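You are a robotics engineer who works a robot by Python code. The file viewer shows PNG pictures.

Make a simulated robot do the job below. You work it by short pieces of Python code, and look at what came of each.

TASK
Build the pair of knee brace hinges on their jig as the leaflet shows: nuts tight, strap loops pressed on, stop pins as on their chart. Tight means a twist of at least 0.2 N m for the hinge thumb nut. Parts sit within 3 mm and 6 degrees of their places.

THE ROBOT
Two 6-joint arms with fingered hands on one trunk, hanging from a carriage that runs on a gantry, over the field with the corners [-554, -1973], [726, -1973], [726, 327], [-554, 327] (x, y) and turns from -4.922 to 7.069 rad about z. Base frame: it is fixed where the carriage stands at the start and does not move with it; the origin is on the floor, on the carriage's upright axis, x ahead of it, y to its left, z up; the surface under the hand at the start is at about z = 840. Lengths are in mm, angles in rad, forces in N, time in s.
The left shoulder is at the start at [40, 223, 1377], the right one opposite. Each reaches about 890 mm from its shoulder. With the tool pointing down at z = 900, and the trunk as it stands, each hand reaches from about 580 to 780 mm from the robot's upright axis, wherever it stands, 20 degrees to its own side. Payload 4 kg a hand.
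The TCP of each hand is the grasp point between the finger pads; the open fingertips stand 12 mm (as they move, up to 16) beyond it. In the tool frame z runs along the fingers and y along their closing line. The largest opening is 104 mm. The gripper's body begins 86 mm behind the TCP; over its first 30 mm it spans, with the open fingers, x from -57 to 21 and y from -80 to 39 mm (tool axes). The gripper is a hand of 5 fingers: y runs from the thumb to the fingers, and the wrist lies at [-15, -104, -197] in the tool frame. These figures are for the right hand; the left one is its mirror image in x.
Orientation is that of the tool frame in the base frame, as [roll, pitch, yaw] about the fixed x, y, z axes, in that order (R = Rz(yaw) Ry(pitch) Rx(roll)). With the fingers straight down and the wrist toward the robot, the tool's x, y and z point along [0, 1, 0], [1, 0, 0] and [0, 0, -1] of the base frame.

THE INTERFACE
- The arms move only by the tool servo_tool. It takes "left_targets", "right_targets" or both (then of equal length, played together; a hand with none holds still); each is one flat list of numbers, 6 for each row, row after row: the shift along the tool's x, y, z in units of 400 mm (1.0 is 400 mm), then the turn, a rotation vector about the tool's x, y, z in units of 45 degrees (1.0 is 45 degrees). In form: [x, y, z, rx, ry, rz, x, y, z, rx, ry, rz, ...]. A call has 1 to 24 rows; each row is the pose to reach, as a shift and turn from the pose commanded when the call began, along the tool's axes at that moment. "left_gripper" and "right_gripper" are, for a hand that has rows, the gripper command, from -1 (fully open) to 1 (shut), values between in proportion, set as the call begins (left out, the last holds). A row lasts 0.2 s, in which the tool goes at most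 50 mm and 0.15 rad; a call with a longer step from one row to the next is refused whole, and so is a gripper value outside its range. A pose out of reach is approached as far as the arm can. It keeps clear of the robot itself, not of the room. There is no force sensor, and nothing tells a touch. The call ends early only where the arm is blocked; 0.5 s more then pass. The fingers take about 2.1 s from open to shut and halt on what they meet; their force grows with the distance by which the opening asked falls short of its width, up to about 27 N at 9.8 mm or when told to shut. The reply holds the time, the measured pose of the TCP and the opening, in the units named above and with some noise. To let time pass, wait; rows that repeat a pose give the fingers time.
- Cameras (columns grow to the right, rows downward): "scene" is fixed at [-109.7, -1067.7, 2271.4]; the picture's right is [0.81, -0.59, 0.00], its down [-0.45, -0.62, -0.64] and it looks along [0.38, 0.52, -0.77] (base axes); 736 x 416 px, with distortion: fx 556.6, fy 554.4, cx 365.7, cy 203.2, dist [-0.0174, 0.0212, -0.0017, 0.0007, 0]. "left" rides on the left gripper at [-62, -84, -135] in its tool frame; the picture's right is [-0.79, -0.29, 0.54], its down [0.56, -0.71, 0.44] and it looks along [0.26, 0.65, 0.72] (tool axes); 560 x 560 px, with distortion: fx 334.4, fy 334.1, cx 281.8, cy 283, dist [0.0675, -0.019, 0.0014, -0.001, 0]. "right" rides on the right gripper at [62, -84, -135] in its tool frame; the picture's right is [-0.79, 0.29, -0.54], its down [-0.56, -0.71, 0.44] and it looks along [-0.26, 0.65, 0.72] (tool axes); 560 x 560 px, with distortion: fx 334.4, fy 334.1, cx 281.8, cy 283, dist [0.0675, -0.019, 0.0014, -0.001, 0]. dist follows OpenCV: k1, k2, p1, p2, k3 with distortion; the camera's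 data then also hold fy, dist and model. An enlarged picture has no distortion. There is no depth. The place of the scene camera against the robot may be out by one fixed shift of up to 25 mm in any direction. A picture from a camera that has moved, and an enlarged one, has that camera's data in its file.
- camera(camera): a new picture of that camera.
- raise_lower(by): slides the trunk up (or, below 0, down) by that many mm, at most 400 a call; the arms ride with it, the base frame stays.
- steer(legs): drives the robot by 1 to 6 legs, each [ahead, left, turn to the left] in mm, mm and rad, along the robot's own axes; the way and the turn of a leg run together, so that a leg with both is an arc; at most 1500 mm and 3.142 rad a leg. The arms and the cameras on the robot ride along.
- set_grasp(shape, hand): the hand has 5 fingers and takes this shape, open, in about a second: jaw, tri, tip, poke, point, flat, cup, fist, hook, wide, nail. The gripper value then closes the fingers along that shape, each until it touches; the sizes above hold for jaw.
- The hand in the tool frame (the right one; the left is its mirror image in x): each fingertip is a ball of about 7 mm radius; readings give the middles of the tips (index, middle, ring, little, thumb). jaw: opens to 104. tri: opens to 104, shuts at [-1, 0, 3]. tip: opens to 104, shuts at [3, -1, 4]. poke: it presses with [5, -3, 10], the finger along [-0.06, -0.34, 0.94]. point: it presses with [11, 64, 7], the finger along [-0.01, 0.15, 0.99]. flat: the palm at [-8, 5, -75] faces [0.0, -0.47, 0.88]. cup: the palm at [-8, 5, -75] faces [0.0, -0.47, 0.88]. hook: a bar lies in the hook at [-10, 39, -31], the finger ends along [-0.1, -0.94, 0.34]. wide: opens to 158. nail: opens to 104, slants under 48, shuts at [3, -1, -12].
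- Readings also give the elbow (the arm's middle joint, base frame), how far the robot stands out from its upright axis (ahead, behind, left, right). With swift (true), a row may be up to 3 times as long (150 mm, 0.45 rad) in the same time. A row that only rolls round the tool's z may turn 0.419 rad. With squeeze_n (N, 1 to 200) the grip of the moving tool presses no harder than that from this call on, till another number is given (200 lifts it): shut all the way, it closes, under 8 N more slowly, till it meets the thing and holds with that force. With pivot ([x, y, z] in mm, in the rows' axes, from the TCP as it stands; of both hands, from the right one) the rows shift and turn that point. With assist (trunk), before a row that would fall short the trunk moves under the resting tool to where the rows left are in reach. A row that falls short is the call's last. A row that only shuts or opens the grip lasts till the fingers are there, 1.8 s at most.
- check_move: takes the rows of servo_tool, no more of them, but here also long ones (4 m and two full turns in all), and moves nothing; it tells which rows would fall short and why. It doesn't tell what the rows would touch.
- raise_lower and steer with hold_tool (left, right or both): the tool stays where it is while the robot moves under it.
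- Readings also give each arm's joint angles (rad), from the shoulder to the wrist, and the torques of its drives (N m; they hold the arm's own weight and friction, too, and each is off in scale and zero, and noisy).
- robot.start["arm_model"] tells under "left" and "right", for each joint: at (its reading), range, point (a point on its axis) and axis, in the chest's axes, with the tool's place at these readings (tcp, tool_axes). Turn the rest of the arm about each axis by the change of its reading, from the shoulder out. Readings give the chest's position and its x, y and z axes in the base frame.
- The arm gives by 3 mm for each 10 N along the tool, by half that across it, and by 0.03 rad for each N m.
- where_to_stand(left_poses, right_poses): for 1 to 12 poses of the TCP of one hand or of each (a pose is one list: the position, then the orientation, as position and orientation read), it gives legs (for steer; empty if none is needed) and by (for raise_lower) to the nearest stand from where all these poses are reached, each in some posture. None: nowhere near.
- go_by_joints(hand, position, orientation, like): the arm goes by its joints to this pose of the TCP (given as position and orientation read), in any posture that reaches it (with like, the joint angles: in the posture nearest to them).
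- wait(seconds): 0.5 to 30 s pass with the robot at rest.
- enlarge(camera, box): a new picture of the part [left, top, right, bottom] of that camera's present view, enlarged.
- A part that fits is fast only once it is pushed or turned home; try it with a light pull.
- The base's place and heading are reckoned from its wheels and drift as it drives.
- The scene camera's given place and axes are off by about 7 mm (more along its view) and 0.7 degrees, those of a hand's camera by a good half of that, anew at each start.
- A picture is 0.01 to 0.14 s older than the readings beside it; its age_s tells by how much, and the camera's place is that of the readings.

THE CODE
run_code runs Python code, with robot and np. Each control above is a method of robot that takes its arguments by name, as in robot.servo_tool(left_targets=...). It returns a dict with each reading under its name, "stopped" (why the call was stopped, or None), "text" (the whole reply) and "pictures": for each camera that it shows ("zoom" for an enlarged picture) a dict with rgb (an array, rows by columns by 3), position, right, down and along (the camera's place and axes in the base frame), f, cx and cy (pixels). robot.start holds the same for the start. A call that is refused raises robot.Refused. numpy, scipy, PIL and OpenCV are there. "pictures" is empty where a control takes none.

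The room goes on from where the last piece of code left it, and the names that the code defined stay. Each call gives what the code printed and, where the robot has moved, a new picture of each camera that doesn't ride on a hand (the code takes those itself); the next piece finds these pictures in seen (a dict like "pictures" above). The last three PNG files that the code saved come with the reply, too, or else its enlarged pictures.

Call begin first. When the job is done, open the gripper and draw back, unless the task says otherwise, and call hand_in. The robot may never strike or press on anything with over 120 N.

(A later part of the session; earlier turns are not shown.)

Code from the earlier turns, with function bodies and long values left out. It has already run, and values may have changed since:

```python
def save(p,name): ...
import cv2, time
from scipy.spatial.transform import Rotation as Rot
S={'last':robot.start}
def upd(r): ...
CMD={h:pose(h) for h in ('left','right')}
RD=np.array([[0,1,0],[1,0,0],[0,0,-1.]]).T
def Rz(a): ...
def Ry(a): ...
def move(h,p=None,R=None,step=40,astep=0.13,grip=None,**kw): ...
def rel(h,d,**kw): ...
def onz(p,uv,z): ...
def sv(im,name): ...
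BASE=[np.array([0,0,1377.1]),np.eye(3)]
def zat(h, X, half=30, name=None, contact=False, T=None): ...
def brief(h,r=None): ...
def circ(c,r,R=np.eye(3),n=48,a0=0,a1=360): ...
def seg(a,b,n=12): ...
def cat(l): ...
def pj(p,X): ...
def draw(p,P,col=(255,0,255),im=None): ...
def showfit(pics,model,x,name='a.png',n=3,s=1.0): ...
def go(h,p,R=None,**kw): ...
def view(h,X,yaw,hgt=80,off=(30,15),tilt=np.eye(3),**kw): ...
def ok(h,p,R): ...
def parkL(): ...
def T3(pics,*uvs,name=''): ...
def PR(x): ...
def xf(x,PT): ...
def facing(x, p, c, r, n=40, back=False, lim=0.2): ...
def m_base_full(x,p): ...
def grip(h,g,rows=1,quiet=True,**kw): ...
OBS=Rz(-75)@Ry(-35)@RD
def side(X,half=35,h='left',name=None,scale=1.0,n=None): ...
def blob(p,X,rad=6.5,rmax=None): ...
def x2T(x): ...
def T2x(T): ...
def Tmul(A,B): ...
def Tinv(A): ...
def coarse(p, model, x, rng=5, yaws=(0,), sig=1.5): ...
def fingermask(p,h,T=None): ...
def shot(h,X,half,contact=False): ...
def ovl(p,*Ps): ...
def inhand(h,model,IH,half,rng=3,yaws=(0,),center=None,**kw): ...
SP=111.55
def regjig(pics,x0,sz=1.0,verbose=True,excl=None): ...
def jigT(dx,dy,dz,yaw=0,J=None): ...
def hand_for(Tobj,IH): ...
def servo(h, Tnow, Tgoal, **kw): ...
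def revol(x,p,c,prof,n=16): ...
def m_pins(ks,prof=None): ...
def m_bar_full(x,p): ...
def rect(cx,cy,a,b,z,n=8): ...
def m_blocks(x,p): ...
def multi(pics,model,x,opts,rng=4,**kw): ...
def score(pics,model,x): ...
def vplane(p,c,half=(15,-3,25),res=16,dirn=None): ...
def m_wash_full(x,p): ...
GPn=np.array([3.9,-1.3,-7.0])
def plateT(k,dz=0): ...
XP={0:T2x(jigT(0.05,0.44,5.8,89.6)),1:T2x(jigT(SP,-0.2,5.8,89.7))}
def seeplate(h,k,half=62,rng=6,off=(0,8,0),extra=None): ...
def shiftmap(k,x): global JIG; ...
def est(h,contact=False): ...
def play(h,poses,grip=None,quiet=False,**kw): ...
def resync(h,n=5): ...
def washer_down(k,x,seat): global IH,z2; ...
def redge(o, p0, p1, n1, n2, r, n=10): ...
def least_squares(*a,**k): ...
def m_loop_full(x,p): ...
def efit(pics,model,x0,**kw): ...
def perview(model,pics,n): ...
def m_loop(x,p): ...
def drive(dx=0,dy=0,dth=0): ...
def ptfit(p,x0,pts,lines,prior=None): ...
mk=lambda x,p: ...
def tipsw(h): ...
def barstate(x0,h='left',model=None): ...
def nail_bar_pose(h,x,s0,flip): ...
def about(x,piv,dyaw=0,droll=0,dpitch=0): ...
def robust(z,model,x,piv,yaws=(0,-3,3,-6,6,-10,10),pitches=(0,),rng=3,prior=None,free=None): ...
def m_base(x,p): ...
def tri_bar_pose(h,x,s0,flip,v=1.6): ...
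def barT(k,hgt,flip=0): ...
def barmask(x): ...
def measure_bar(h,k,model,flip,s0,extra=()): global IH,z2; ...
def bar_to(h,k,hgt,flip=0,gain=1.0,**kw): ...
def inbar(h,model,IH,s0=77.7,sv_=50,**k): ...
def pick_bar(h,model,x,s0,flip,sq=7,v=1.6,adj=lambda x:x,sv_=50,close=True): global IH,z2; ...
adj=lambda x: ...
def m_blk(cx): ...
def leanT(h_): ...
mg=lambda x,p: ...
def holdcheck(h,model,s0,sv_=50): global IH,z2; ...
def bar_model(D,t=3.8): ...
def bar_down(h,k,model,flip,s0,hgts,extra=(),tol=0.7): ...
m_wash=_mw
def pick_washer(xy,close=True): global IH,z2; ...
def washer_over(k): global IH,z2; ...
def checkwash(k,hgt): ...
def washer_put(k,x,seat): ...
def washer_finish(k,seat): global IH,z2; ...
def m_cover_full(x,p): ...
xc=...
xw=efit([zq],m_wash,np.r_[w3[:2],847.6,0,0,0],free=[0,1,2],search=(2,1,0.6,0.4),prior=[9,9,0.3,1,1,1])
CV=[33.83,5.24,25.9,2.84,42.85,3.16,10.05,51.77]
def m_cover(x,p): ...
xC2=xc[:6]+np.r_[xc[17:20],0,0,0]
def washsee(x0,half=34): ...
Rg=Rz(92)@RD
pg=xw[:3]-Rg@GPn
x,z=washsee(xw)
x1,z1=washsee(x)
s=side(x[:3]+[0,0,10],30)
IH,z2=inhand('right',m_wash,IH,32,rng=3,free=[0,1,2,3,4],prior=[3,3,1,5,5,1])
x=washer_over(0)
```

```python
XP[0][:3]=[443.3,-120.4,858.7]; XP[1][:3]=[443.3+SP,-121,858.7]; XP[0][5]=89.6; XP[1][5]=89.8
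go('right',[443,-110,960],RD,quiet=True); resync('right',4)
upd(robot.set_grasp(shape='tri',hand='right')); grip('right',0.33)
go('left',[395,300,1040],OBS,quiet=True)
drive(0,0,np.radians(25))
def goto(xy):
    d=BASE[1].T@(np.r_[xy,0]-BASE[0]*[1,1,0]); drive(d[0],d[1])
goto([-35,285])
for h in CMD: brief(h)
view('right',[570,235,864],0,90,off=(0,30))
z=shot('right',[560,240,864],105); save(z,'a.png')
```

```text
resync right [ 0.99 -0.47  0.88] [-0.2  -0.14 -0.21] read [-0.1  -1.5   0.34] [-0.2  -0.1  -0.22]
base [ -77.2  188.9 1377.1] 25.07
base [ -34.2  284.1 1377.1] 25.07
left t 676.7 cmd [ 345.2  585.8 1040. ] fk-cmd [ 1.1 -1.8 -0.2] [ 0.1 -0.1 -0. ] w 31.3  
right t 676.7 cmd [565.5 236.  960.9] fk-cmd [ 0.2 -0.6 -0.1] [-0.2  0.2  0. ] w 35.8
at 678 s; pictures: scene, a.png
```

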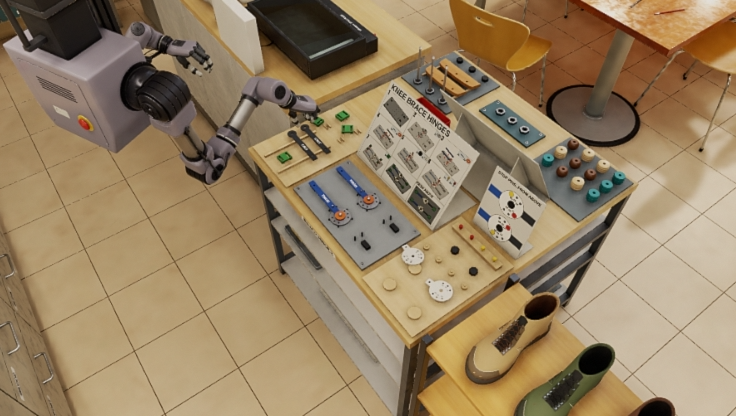

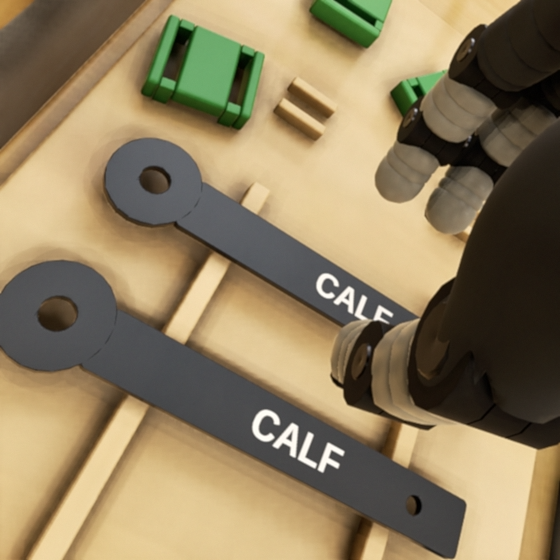

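```python
def m_sil_full(x,p):
    Re,rh,w,L,d2,r2,t=x[6:13]; C,R=PR(x); o=R.T@(p['position']-C)
    def ring(cx,r,n,a0,a1,outer):
        P,Tn=circ([cx,0,0],r,n=n,a0=a0,a1=a1); d=(o-[cx,0,0])[:2]; d/=np.linalg.norm(d); s=((P[:,:2]-[cx,0])@d)/r
        P[:,2]=-t*np.clip(0.5+(6 if outer else -6)*s,0,1); return P,Tn
    s=np.sign(o[1]); l=[ring(0,Re,40,45,315,True),ring(0,rh,20,0,360,False),ring(d2,r2,12,0,360,False)]
    for e in (1,-1): zz_=-t if e==s else 0; l.append(seg([18,e*w,zz_],[L-3,e*w,zz_],30))
    zz_=-t if o[0]>L else 0; l.append(seg([L,-7,zz_],[L,7,zz_],8))
    return xf(x,cat(l))
e0=onz(z,(57,313),864); h2=onz(z,(414,505),864); print(e0,h2,np.linalg.norm(h2-e0))
xa=efit([z],m_sil_full,np.r_[e0,0,0,np.degrees(np.arctan2(*(h2-e0)[1::-1])),16.73,5.18,9.9,159,138,3.14,3.8],free=[0,1,2,5,7,9,10],search=(2,1,0.6,0.4))
xb_=efit([z],m_sil_full,np.r_[onz(z,(155,180),xa[2]),xa[3:]],free=[0,1,2,5],search=(2,1,0.6,0.4))
xc_=efit([z],m_sil_full,np.r_[xa[:2],864,xa[3:]],free=[0,1,5,6,7,8,9,10,12],search=(2,1,0.6,0.4))
sv(ovl(z,m_sil_full(xa,z)[0],m_sil_full(xb_,z)[0]),'a.png')
```

```text
[515.722 296.77  864.   ] [515.354 159.695 864.   ] 137.07533476835596
fit [516.32 296.74 862.58   0.     0.   -90.19  16.73   5.52   9.9  159.52 140.71   3.14   3.8 ] n 126 good 0.81 med 0.077
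fit [571.12 296.64 862.94   0.     0.   -90.24  16.73   5.52   9.9  159.52 140.71   3.14   3.8 ] n 96 good 0.94 med 0.067
fit [515.79 296.61 864.     0.     0.   -89.66  16.84   5.51  11.16 158.4  137.4    3.14   0.25] n 123 good 0.69 med 0.102
at 678 s; pictures: a.png
```

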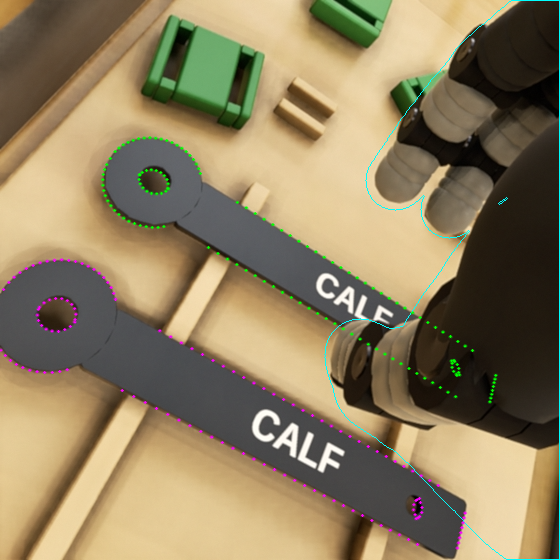

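```python
CF=[16.73,5.35,9.9,159.0,137.4,3.14,3.8]
def m_calf(x,p): return m_sil_full(np.r_[x[:6],CF],p)
OB2=Rz(-70)@Ry(-35)@RD
go('left',[400,560,1000],OB2,quiet=True); go('left',[455,540,950],OB2)
xK=efit([z],m_calf,xb_[:6],free=[0,1,2,5],search=(1,0.6,0.4))
pg,Rg=tri_bar_pose('right',xK,67.2,90,1.9)
go('right',pg+[0,0,30],Rg,quiet=True); upd(robot.wait(seconds=0.5))
z=shot('right',xK[:3]+[0,-45,0],75); xK=efit([z],m_calf,coarse(z,m_calf,xK,rng=3),free=[0,1,2,5],search=(1,0.6,0.4))
pg,Rg=tri_bar_pose('right',xK,67.2,90,1.9)
move('right',pg+[0,0,1],step=6); upd(robot.wait(seconds=0.5))
z=shot('right',xK[:3]+[0,-45,0],70); xK=efit([z],m_calf,xK,free=[0,1,2,5],search=(1.5,1,0.6,0.4))
c,R=x2T(xK); print(((tipsw('right')-c)@R).round(1))
def sidebar(xK,s0,model,h='right',o='left'):
    c,R=x2T(xK); s=zat(o,c+R@[s0-15,0,0],35)
    xs=efit([s],model,coarse(s,model,xK,rng=5),free=[0,2],search=(1.5,1,0.6,0.4))
    s2=dict(s); s2['rgb']=ovl(s,model(xs,s)[0],tipsw(h)+xs[:3]-xK[:3])
    return vplane(s2,xs[:3]+R@[s0,0,0],(40,-22,18),14),s,xs
im,s,xs=sidebar(xK,67.2,m_calf); print(s['position'])
sv(ovl(z,m_calf(xK,z)[0]),'a.png'); sv(im,'b.png')
```

```text
left t 681.1 cmd [455. 540. 950.] fk-cmd [ 1.2 -2.5 -0.3] [-0.  -0.1 -0.4] w 31.3  
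fit [571.11 296.65 863.     0.     0.   -90.28] n 96 good 0.9 med 0.068
fit [571.27 297.12 862.67   0.     0.   -90.28] n 87 good 0.82 med 0.074
right t 683.9 cmd [571.7 230.8 864.8] fk-cmd [ 0.2 -0.9 -0.5] [-0.1  0.4  0.1] w 35.8  
fit [571.28 296.98 863.25   0.     0.   -90.3 ] n 85 good 0.88 med 0.079
[[ 58.5  24.   -2.2]
 [ 76.7  26.   -1.6]
 [ 66.2 -24.9  -2.3]]
fit [569.79 300.68 863.46   0.     0.   -90.3 ] n 140 good 0.39 med 0.235
[ 350.204  651.336 1012.822]
at 684 s; pictures: scene, a.png, b.png
```

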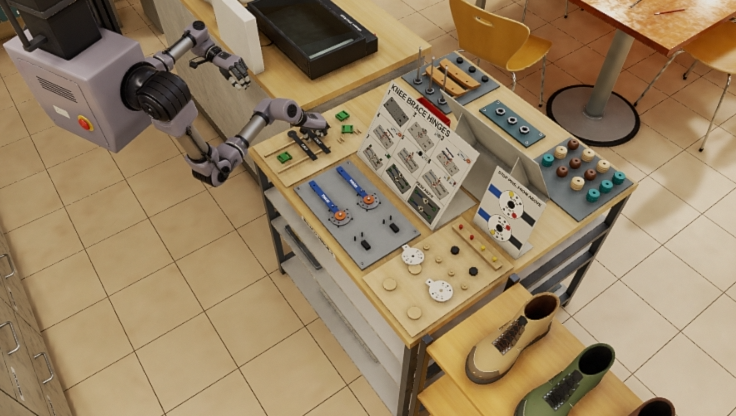

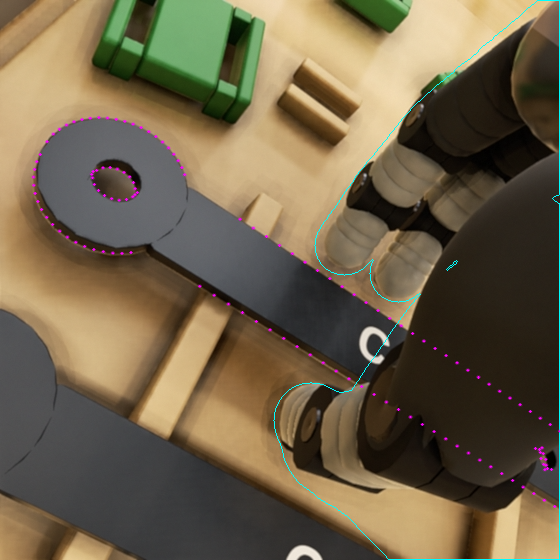

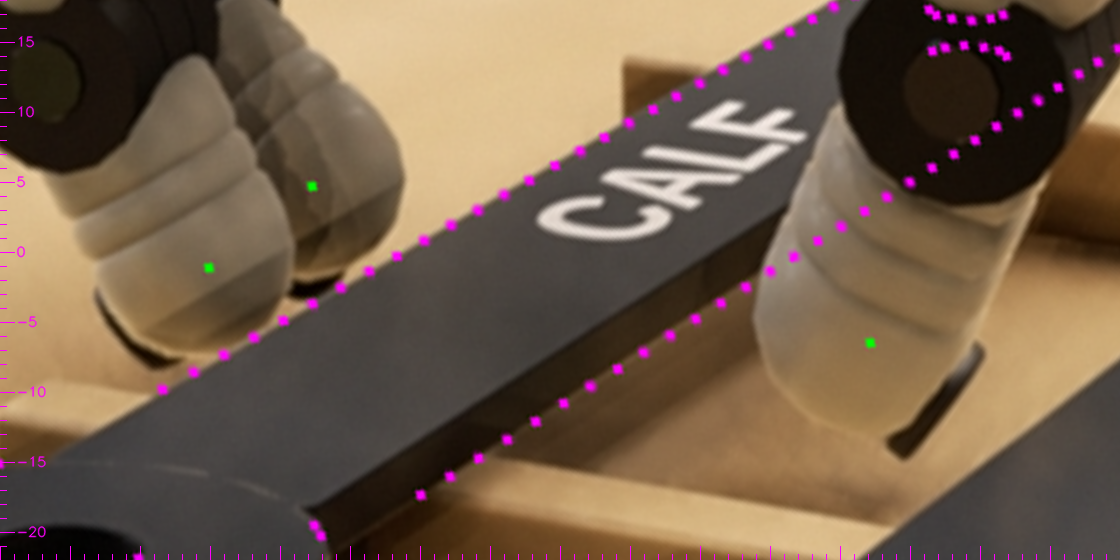

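```python
import inspect
h='right'
grip(h,1.0,squeeze_n=7,quiet=False); brief(h)
IH=Tmul(Tinv(est(h)),x2T(xK))
IH,z2=inbar(h,m_calf,IH,67.2)
zs=side(T2x(Tmul(est(h),IH))[:3]+[0,-67,0],30)
sv(np.hstack([z2['ov'],zs['up']]) if z2['ov'].shape[0]==zs['up'].shape[0] else z2['ov'],'a.png')
```

```text
grip 1.0 w 12.9 [[5.2, 11.9, 5.5], [-10.5, 12.8, 3.4], [-27.3, -5.9, -64.8], [-42.0, -7.9, -70.7], [-1.4, -18.1, 3.1]]
right t 686.9 cmd [571.7 230.8 864.8] fk-cmd [ 0.3 -0.7 -0.2] [-0.   0.4  0.2] w 12.9  
robust [567.08 296.45 862.73   0.58   0.48 -88.03] good 0.81
change [-0.55 -4.2   0.45] [-0.57  0.54 -2.26] tips [[61.2, 14.5, -2.9], [76.9, 14.8, -0.6], [66.6, -15.7, -0.7]]
at 687 s; pictures: scene, a.png
```

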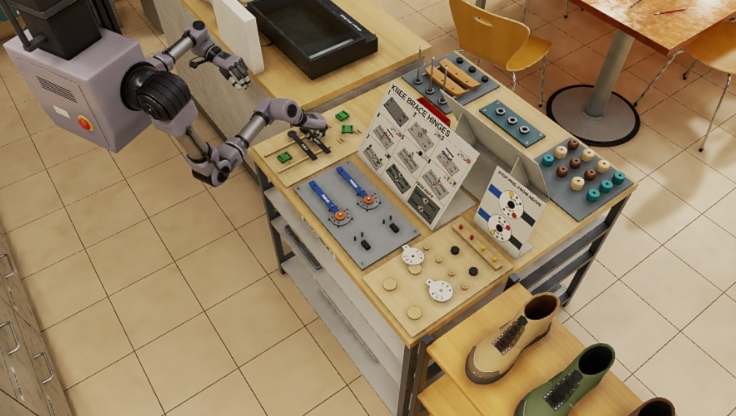

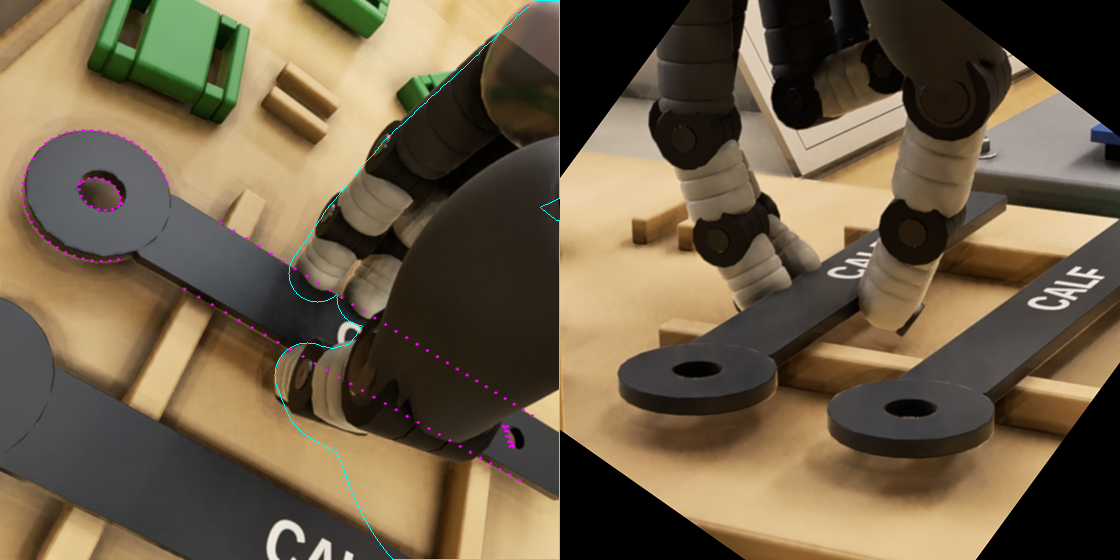

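```python
def avgtips(h,n=4):
    L=[]
    for i in range(n):
        upd(robot.wait(seconds=0.5)); L.append(S['last'][h+'_fingertips'])
    return np.mean(L,0)
t=avgtips(h); print(t.round(1))
print(((t[[0,1,4]]-IH[0])@IH[1]).round(1))
rel(h,[0,0,4],step=2,quiet=True); upd(robot.wait(seconds=0.5))
holdcheck(h,m_calf,67.2)
zs=side(T2x(Tmul(est(h),IH))[:3]+[0,-67,0],22)
sv(np.hstack([z2['ov'],zs['up']]),'a.png')
```

```text
[[  5.2  11.9   5.5]
 [-10.5  12.8   3.4]
 [-27.7  -4.6 -65.3]
 [-42.   -7.9 -70.7]
 [ -1.4 -18.1   3.1]]
[[ 61.2  14.5  -2.9]
 [ 76.9  14.8  -0.6]
 [ 66.6 -15.7  -0.7]]
robust [567.88 296.74 864.04   0.27  -1.69 -88.42] good 0.89
change [0.11 0.61 2.75] [ 0.25 -2.2   0.36] tips [[59.4, 14.9, -1.5], [76.9, 14.7, -0.7], [66.0, -15.7, -0.6]]
at 690 s; pictures: scene, a.png
```

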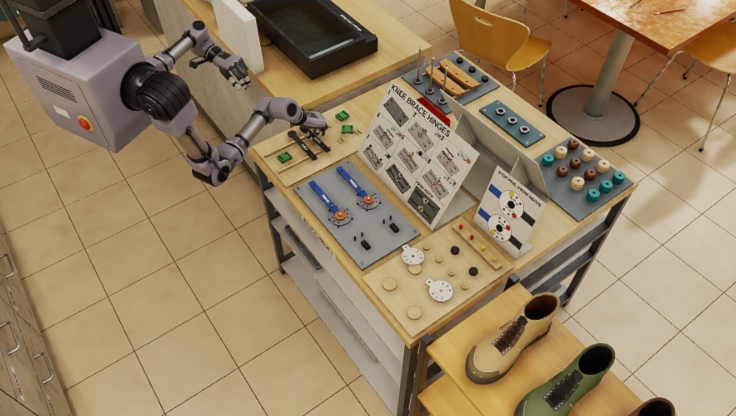

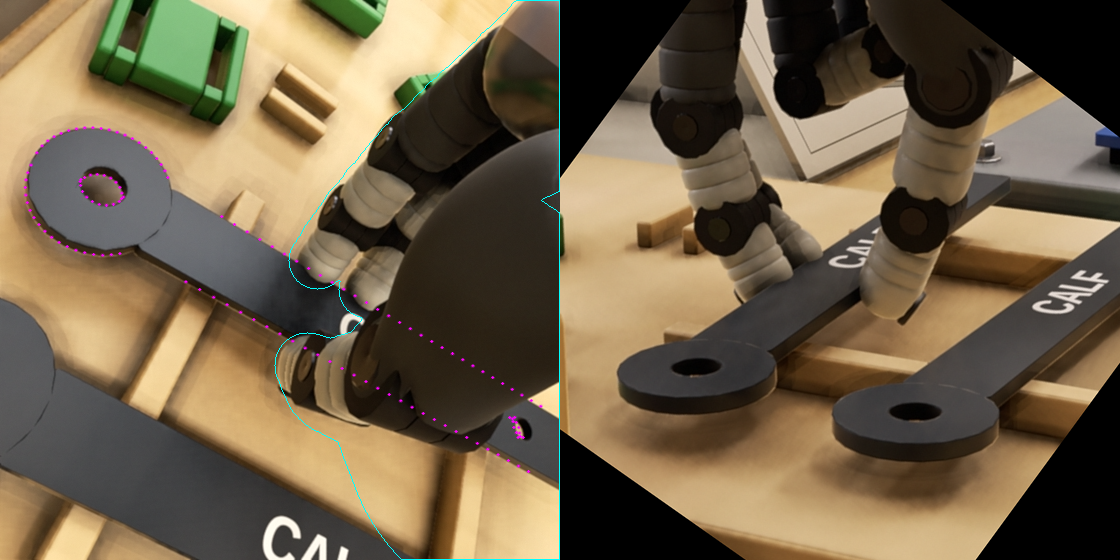

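```python
rel(h,[0,0,-4],step=2,quiet=True); upd(robot.wait(seconds=0.5))
grip(h,0.35,quiet=False)
x=T2x(Tmul(est(h),IH)); x[2]=863.25; x[3]=x[4]=0
z=shot(h,x[:3]+x2T(x)[1]@[50,0,0],75); x1=robust(z,m_calf,x,[67.2,0,0],prior=[3,3,1,0.5,0.5,2])
pg,Rg=tri_bar_pose(h,x1,66.5,90,2.6); print(pg, CMD[h][0], z['T'][0], np.degrees(Rot.from_matrix(Rg@CMD[h][1].T).as_rotvec()))
sv(ovl(z,m_calf(x1,z)[0]),'a.png')
```

```text
grip 0.35 w 31.3 [[7.9, 24.2, 4.0], [-9.9, 24.1, 3.9], [-25.0, -7.0, -55.6], [-41.4, -10.2, -62.2], [0.0, -25.3, 2.1]]
robust [567.33 296.49 862.9    0.01   0.27 -88.6 ] good 0.81
[569.671 230.927 863.002] [571.683 230.812 864.788] [571.709 230.664 864.704] [ 0.274 -0.01   1.677]
at 695 s; pictures: scene, a.png
```

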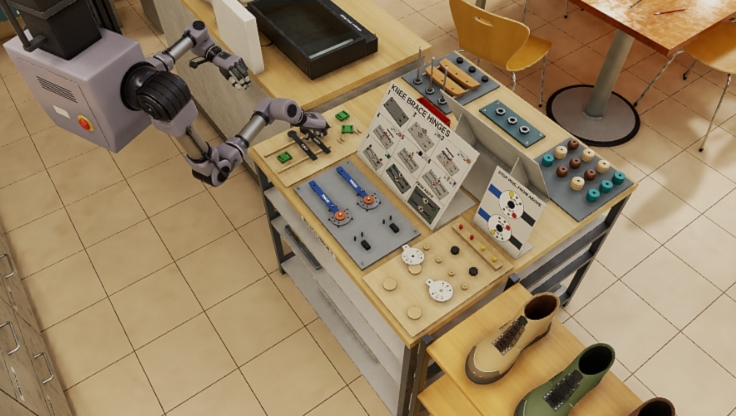

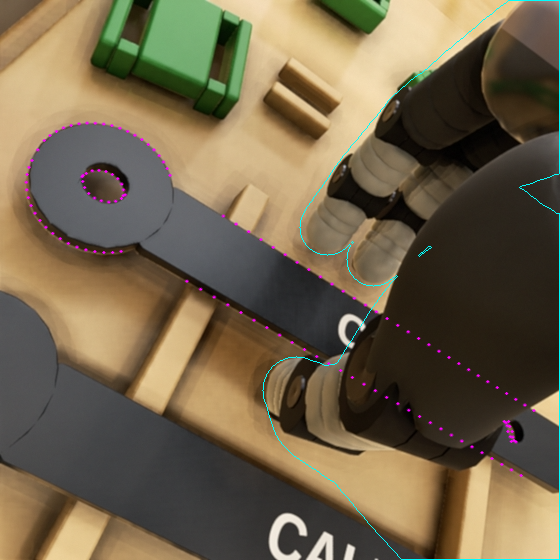

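```python
pg[2]=863.6
move(h,pg,Rg,step=3,quiet=True); upd(robot.wait(seconds=0.5))
grip(h,1.0,squeeze_n=7,quiet=False); brief(h)
IH=Tmul(Tinv(est(h)),x2T(x1))
IH,z2=inbar(h,m_calf,IH,67.2); a=z2['ov']
rel(h,[0,0,6],step=2,quiet=True); upd(robot.wait(seconds=0.5))
IH,z2=inbar(h,m_calf,IH,67.2,pitches=(0,3,-3))
zs=side(T2x(Tmul(est(h),IH))[:3]+[0,-67,0],22)
sv(np.hstack([z2['ov'],zs['up']]),'a.png'); print(S['last']['right_fingertips'])
```

```text
grip 1.0 w 12.7 [[7.2, 13.0, 4.6], [-10.0, 15.0, 3.7], [-27.0, -5.9, -64.6], [-42.3, -8.0, -70.4], [-1.7, -16.5, 3.2]]
right t 698.1 cmd [569.7 230.9 863.6] fk-cmd [-0.6 -0.8 -0.1] [0.1 0.1 0. ] w 12.7  
robust [564.86 295.9  862.28   0.21   0.13 -86.66] good 0.85
change [-0.53 -2.5   0.56] [-0.19 -0.1  -1.95] tips [[58.5, 14.2, -2.9], [75.7, 15.6, -2.0], [66.4, -15.6, -2.0]]
robust [564.67 295.76 867.81  -0.49  -0.99 -86.8 ] good 0.89
change [-0.06 -0.32  0.42] [ 0.67 -1.15  0.13] tips [[58.3, 14.7, -3.5], [75.6, 16.2, -2.9], [66.3, -15.0, -3.1]]
[[7.2, 13.0, 4.6], [-10.0, 15.0, 3.7], [-26.9, -5.5, -65.8], [-43.4, -7.1, -70.9], [-1.7, -16.5, 3.2]]
at 700 s; pictures: scene, a.png
```

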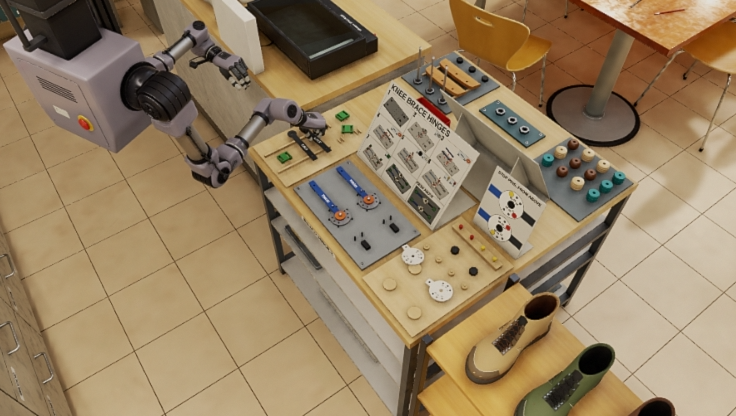

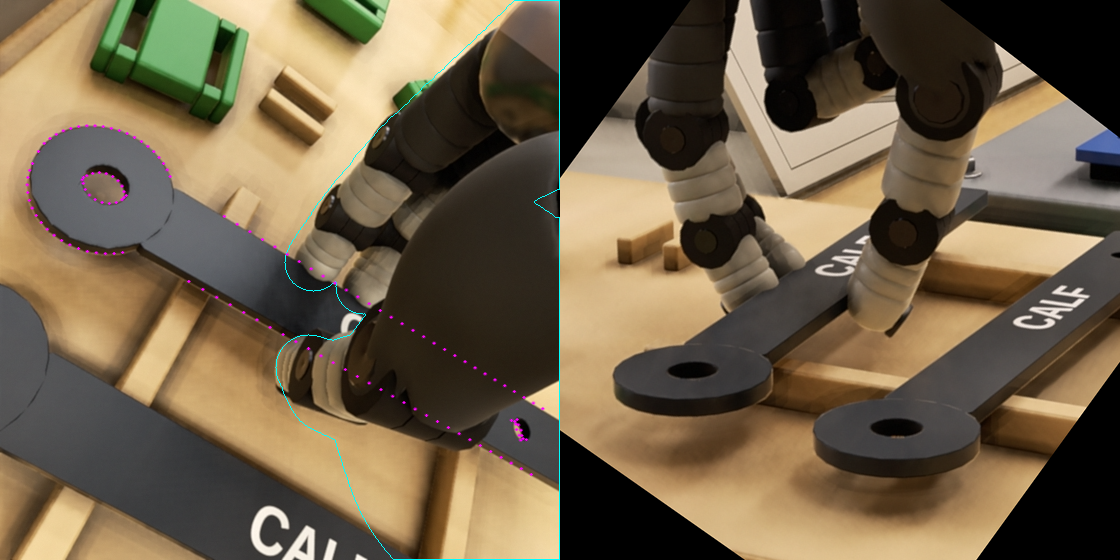

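```python
rel(h,[0,0,30],step=5,quiet=True); upd(robot.wait(seconds=0.5))
holdcheck(h,m_calf,67.2)
rel('left',[0,0,50],quiet=True)
print(CMD['left'][0],CMD['right'][0],T2x(Tmul(est(h),IH)).round(1))
```

```text
robust [564.3  295.8  897.78   0.07  -0.81 -86.77] good 0.96
change [-0.06 -0.14 -0.08] [-0.58  0.22 -0.03] tips [[58.3, 14.8, -3.5], [75.6, 16.3, -2.9], [66.3, -15.0, -2.8]]
[ 455.  540. 1000.] [569.671 230.927 899.6  ] [564.3 295.7 897.8   0.1  -0.8 -86.8]
at 702 s; pictures: scene, a.png
```

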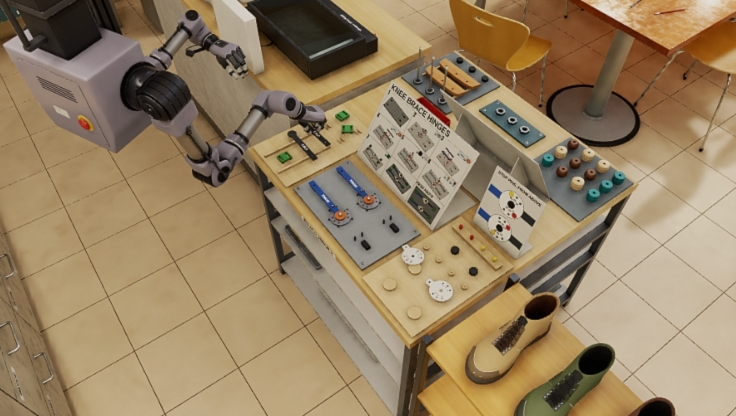

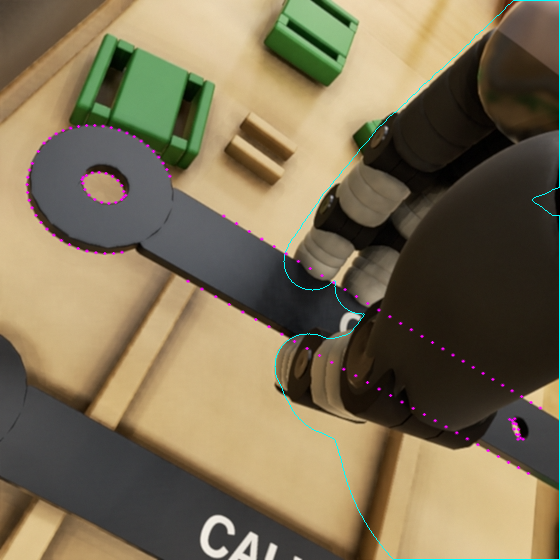

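```python
rel(h,[0,0,8],step=5,quiet=True)
goto([-43,80]); holdcheck(h,m_calf,67.2)
goto([-45,-136]); holdcheck(h,m_calf,67.2)
print(T2x(Tmul(est(h),IH)).round(1)); brief(h)
```

```text
base [ -45.5   79.6 1377.1] 25.07
robust [552.99  91.26 905.86  -0.3   -0.73 -86.65] good 0.96
change [ 0.   -0.03 -0.  ] [ 0.38  0.06 -0.12] tips [[58.3, 14.7, -3.3], [75.6, 16.1, -2.7], [66.2, -15.1, -2.8]]
base [ -46.3 -132.6 1377.1] 24.97
robust [ 551.94 -122.09  906.43   -0.8    -0.41  -86.7 ] good 0.93
change [-0.09 -0.27 -0.58] [ 0.51  0.3  -0.03] tips [[58.3, 15.0, -3.4], [75.5, 16.4, -2.7], [66.2, -14.8, -3.2]]
[ 551.9 -122.1  906.4   -0.8   -0.4  -86.7]
right t 708.0 cmd [ 557.5 -186.9  907.6] fk-cmd [-1.1 -0.5 -0.7] [0.1 0.2 0.1] w 12.7
at 708 s; pictures: scene, a.png
```

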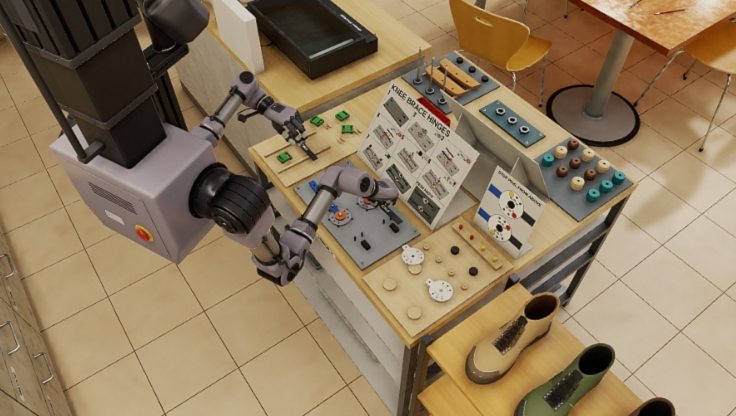

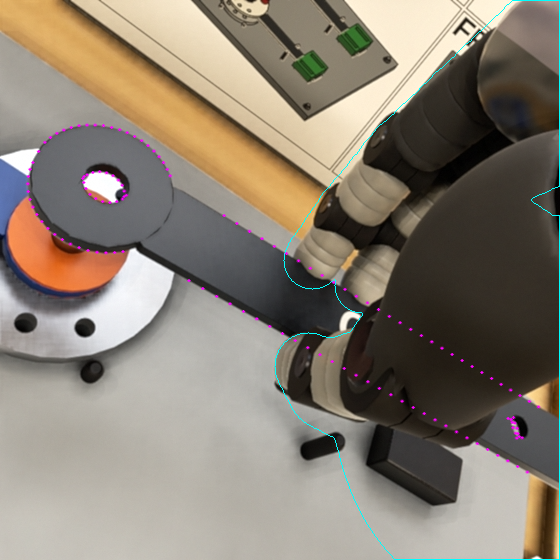

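```python
k=1
xb=T2x(Tmul(est(h),IH))
xp,z=seeplate(h,k,extra=barmask(xb)+barmask(T2x(barT(k,5.25))))
print(xp-XP[k]); sv(z['ov'],'a.png')
```

```text
fit [ 556.09 -120.67  859.46    0.      0.     89.8 ] n 82 good 1.0 med 0.026
[ 1.24   0.329  0.76   0.     0.    -0.004]
at 708 s; pictures: a.png
```

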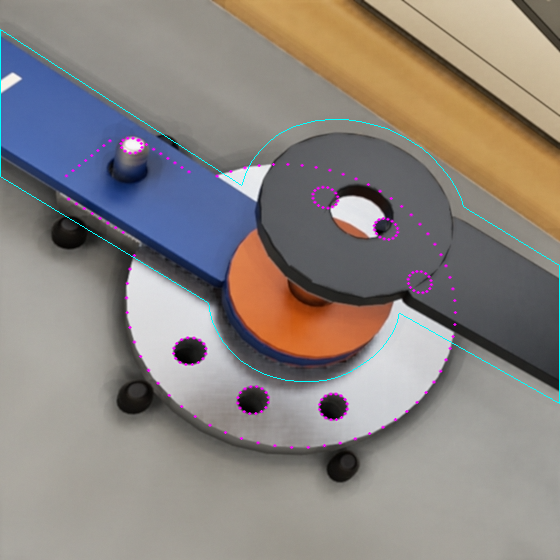

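```python
shiftmap(k,xp)
ex=barmask(T2x(barT(k,5.25)))
d=measure_bar(h,k,m_calf,180,67.2,ex)
d=bar_down(h,k,m_calf,180,67.2,[34,28],ex,tol=0.5)
```

```text
map shift [1.24 0.33 0.76]
bar-plate [-4.28 -1.46 47.13 -0.91 -0.57  3.43] q 0.95 1.0
bar-plate [-0.19  0.47 33.79 -0.   -0.29  0.56] q 0.97 0.99
bar-plate [ 0.31  0.44 33.73  0.08 -0.13  0.13] q 0.96 0.99
bar-plate [-0.25 -0.5  34.29 -0.01  0.01  0.17] q 0.93 1.0
bar-plate [ 0.34 -0.19 28.47  0.19 -0.06 -0.46] q 0.91 0.99
right t 713.5 cmd [ 557.1 -186.2  887.8] fk-cmd [-0.2  0.1  1.1] [ 0.1  0.3 -0.1] w 12.7
at 714 s; pictures: scene, a.png
```

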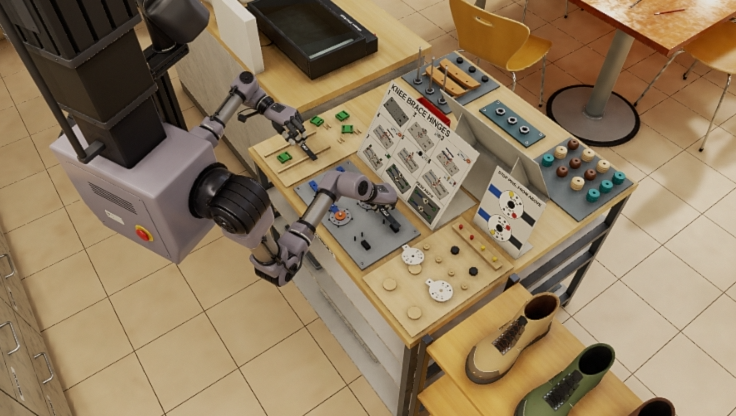

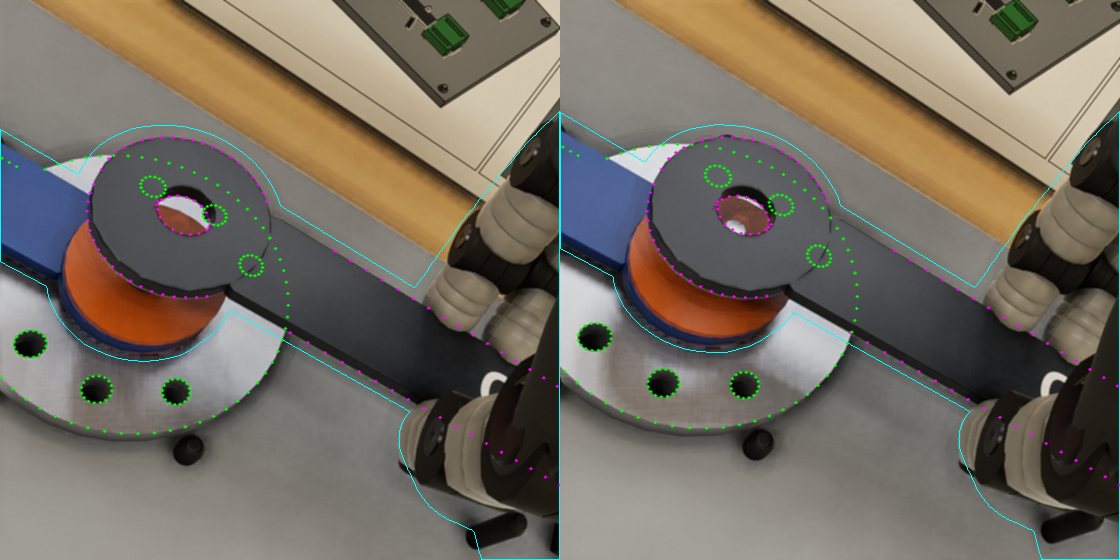

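```python
d=bar_down(h,k,m_calf,180,67.2,[23,19.5,16.5],ex,tol=0.45)
```

```text
bar-plate [-0.45  0.28 22.18 -0.23 -0.06  0.09] q 0.84 1.0
bar-plate [-1.12 -0.01 23.03 -0.36  0.18  0.74] q 0.8 1.0
bar-plate [ 1.82  0.52 23.58  0.19  0.28 -0.8 ] q 0.85 0.99
bar-plate [ 0.43 -0.26 18.64 -0.61  0.09  0.4 ] q 0.88 0.99
bar-plate [ 0.26  0.26 18.75  0.02 -0.56 -0.24] q 0.82 1.0
bar-plate [-0.43 -0.53 16.76 -0.   -0.    0.28] q 0.84 0.99
right t 720.4 cmd [ 556.3 -186.7  877.5] fk-cmd [-0.1 -0.3 -0.3] [ 0.1 -0.   0.1] w 14.1
at 720 s; pictures: scene, a.png
```

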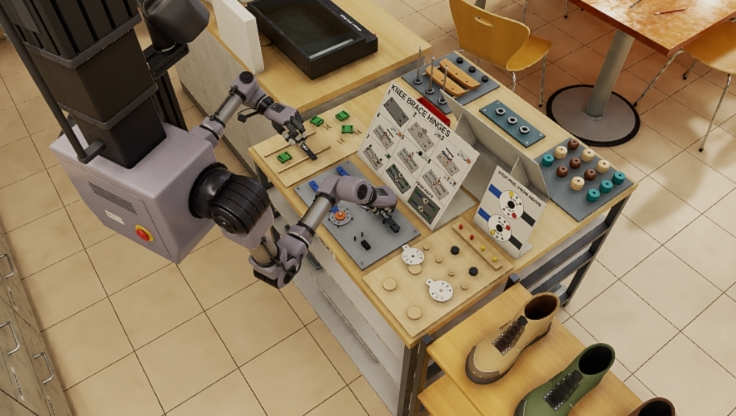

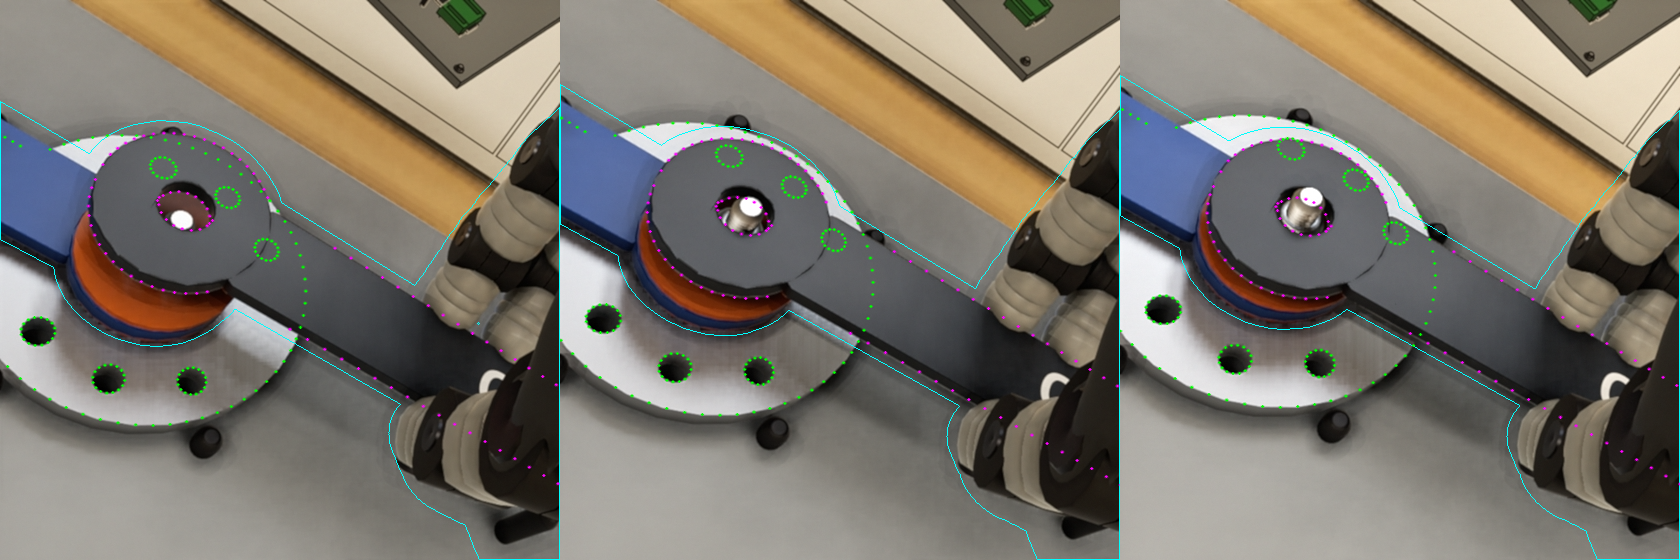

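```python
d=bar_down(h,k,m_calf,180,67.2,[14.5,12.5,10.7],ex,tol=0.45)
print(((tipsw(h)-x2T(z2['x'])[0])@x2T(z2['x'])[1]).round(1))
```

```text
robust [ 554.49 -121.49  873.7     1.62    0.7   -88.43] good 0.84
bar-plate [-0.8   0.34 14.81  1.62  0.7   1.98] q 0.84 0.99
robust [ 552.29 -121.77  872.5    -0.53   -1.26  -88.35] good 0.81
bar-plate [-2.08 -0.09 13.71 -0.53 -1.26  1.94] q 0.81 1.0
robust [ 550.35 -122.2   868.06   -0.24    1.93  -86.85] good 0.72
bar-plate [-8.13 -1.97 14.24 -0.24  1.93  3.46] q 0.72 0.36
catch?
right t 724.1 cmd [ 555.1 -186.5  869.4] fk-cmd [1.6 1.4 4.6] [ 0.5 -0.3 -0.1] w 12.0  
[[59.5  8.2  2.8]
 [76.6 12.8  2.9]
 [63.  -4.3  3.4]]
at 724 s; pictures: scene, a.png
```

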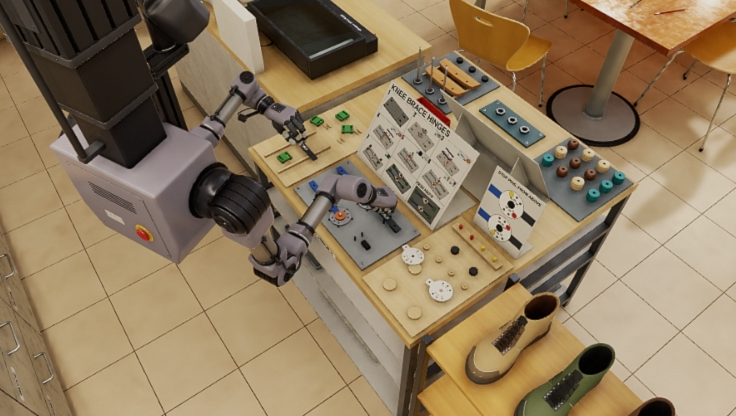

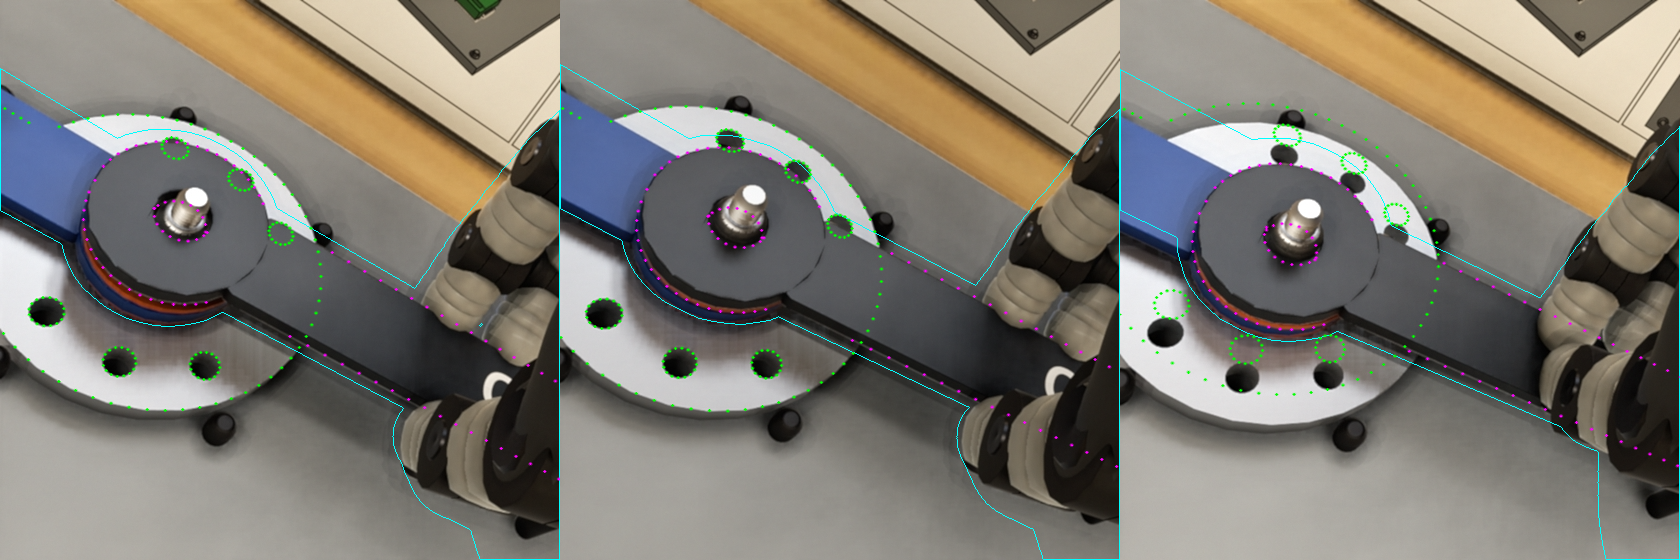

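```python
upd(robot.wait(seconds=0.5)); brief(h); print(S['last']['right_fingertips'])
zs=side(np.array([555,-190,868.]),60)
zs2=side(np.array([555,-190,868.]),30)
z=zat(h,np.array([555,-190,868.]),90,contact=True)
sv(np.hstack([zs['up'],zs2['up'],z['rgb']]),'a.png'); print(CMD['left'][0])
```

```text
right t 727.2 cmd [ 555.1 -186.5  869.4] fk-cmd [0.1 1.1 4.9] [ 1. -0. -0.] w 0.1  
[[6.6, 1.3, 5.2], [-10.0, -0.5, 1.8], [-25.8, -8.0, -60.1], [-41.7, -10.2, -65.8], [-0.8, -2.6, 1.8]]
[ 443.369  122.401 1000.   ]
at 729 s; pictures: scene, a.png
```

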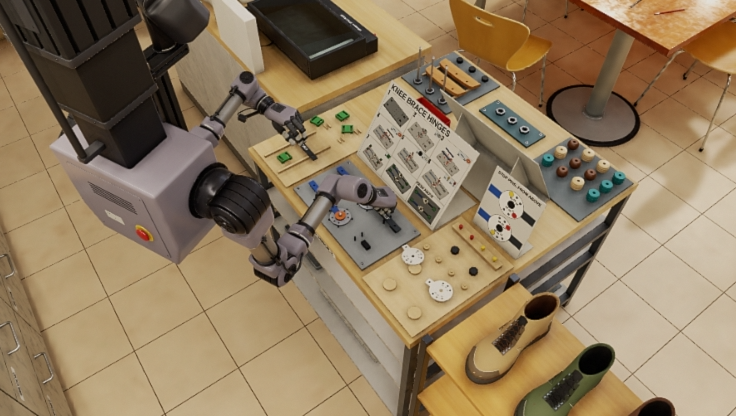

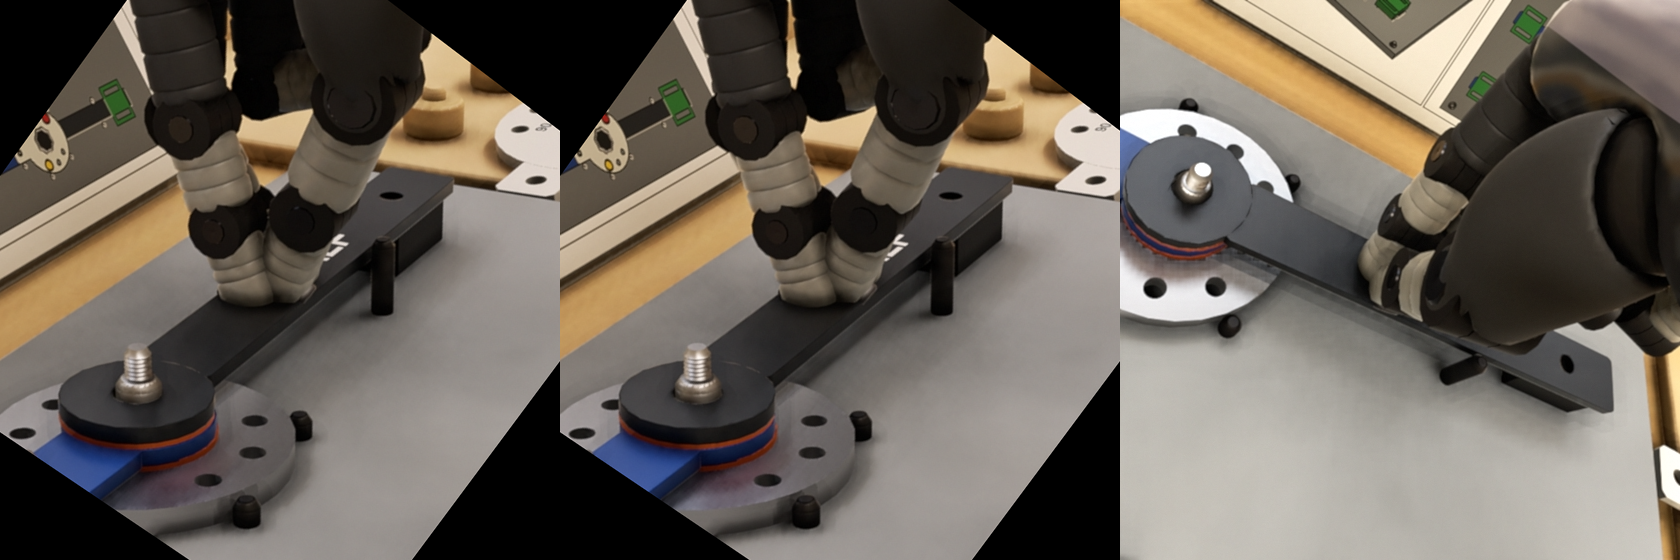

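```python
rel(h,[0,0,12],step=3,quiet=True); rel(h,[0,0,20],quiet=True); grip(h,0.3); brief(h)
xb0=T2x(barT(k,10.5,180))
z=shot(h,xb0[:3]+x2T(xb0)[1]@[50,0,0],90)
xb=robust(z,m_calf,xb0,[0,0,0],prior=[3,3,2,2,2,3]); 
xp,zp=seeplate(h,k,extra=barmask(xb)+ex)
print((xb-xp).round(2))
zs=side(np.array([555,-170,868.]),60)
sv(np.hstack([ovl(z,m_calf(xb,z)[0]),zp['ov'],zs['up']]),'a.png')
```

```text
right t 735.7 cmd [ 555.1 -186.5  901.4] fk-cmd [0.4 0.4 0.1] [-0. -0.  0.] w 36.9  
robust [ 554.71 -122.51  870.12   -0.56    0.7   -89.47] good 0.78
fit [ 554.93 -122.3   859.53    0.      0.     88.99] n 121 good 1.0 med 0.037
[  -0.22   -0.22   10.59   -0.56    0.7  -178.46]
at 736 s; pictures: scene, a.png
```

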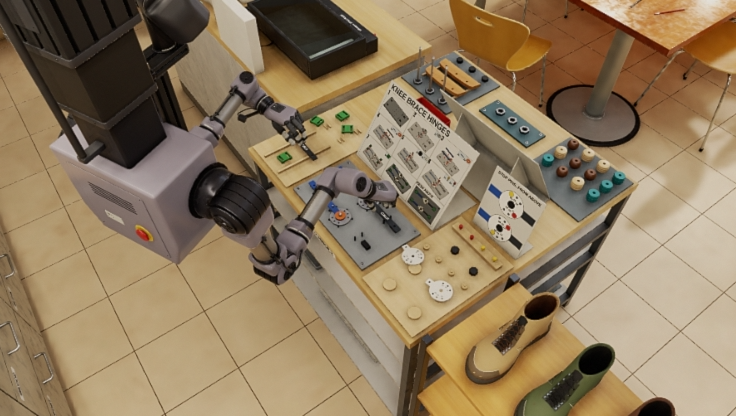

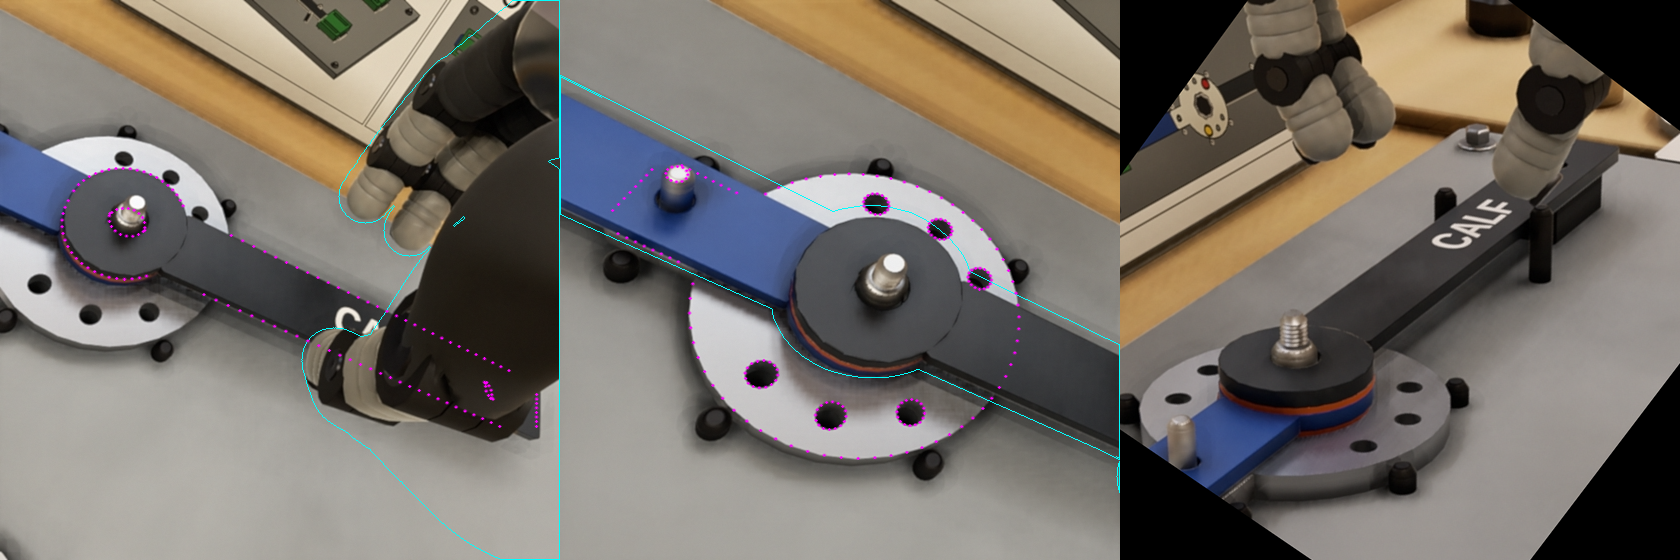

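```python
XP[1]=xp.copy()
rel(h,[0,0,10],quiet=True)
goto([-83,282])
xK=np.array([516,296.7,863.2,0,0,-90.2])
grip(h,0.35)
xK=pick_bar(h,m_calf,xK,66.8,90,v=2.0,close=False)
print(xK,CMD[h][0])
```

```text
base [ -84.   280.7 1377.1] 24.97
robust [515.53 297.09 862.57   0.     0.12 -89.82] good 0.85
robust [515.81 297.4  862.74   0.1    0.32 -89.77] good 0.87
err [ 0.25  0.43 -3.14]
robust [515.95 297.69 862.38   0.03   0.21 -89.83] good 0.86
err [ 0.28  0.41 -0.03]
[515.954 297.687 862.383   0.031   0.212 -89.835] [516.717 231.621 863.315]
at 745 s; pictures: scene, a.png
```

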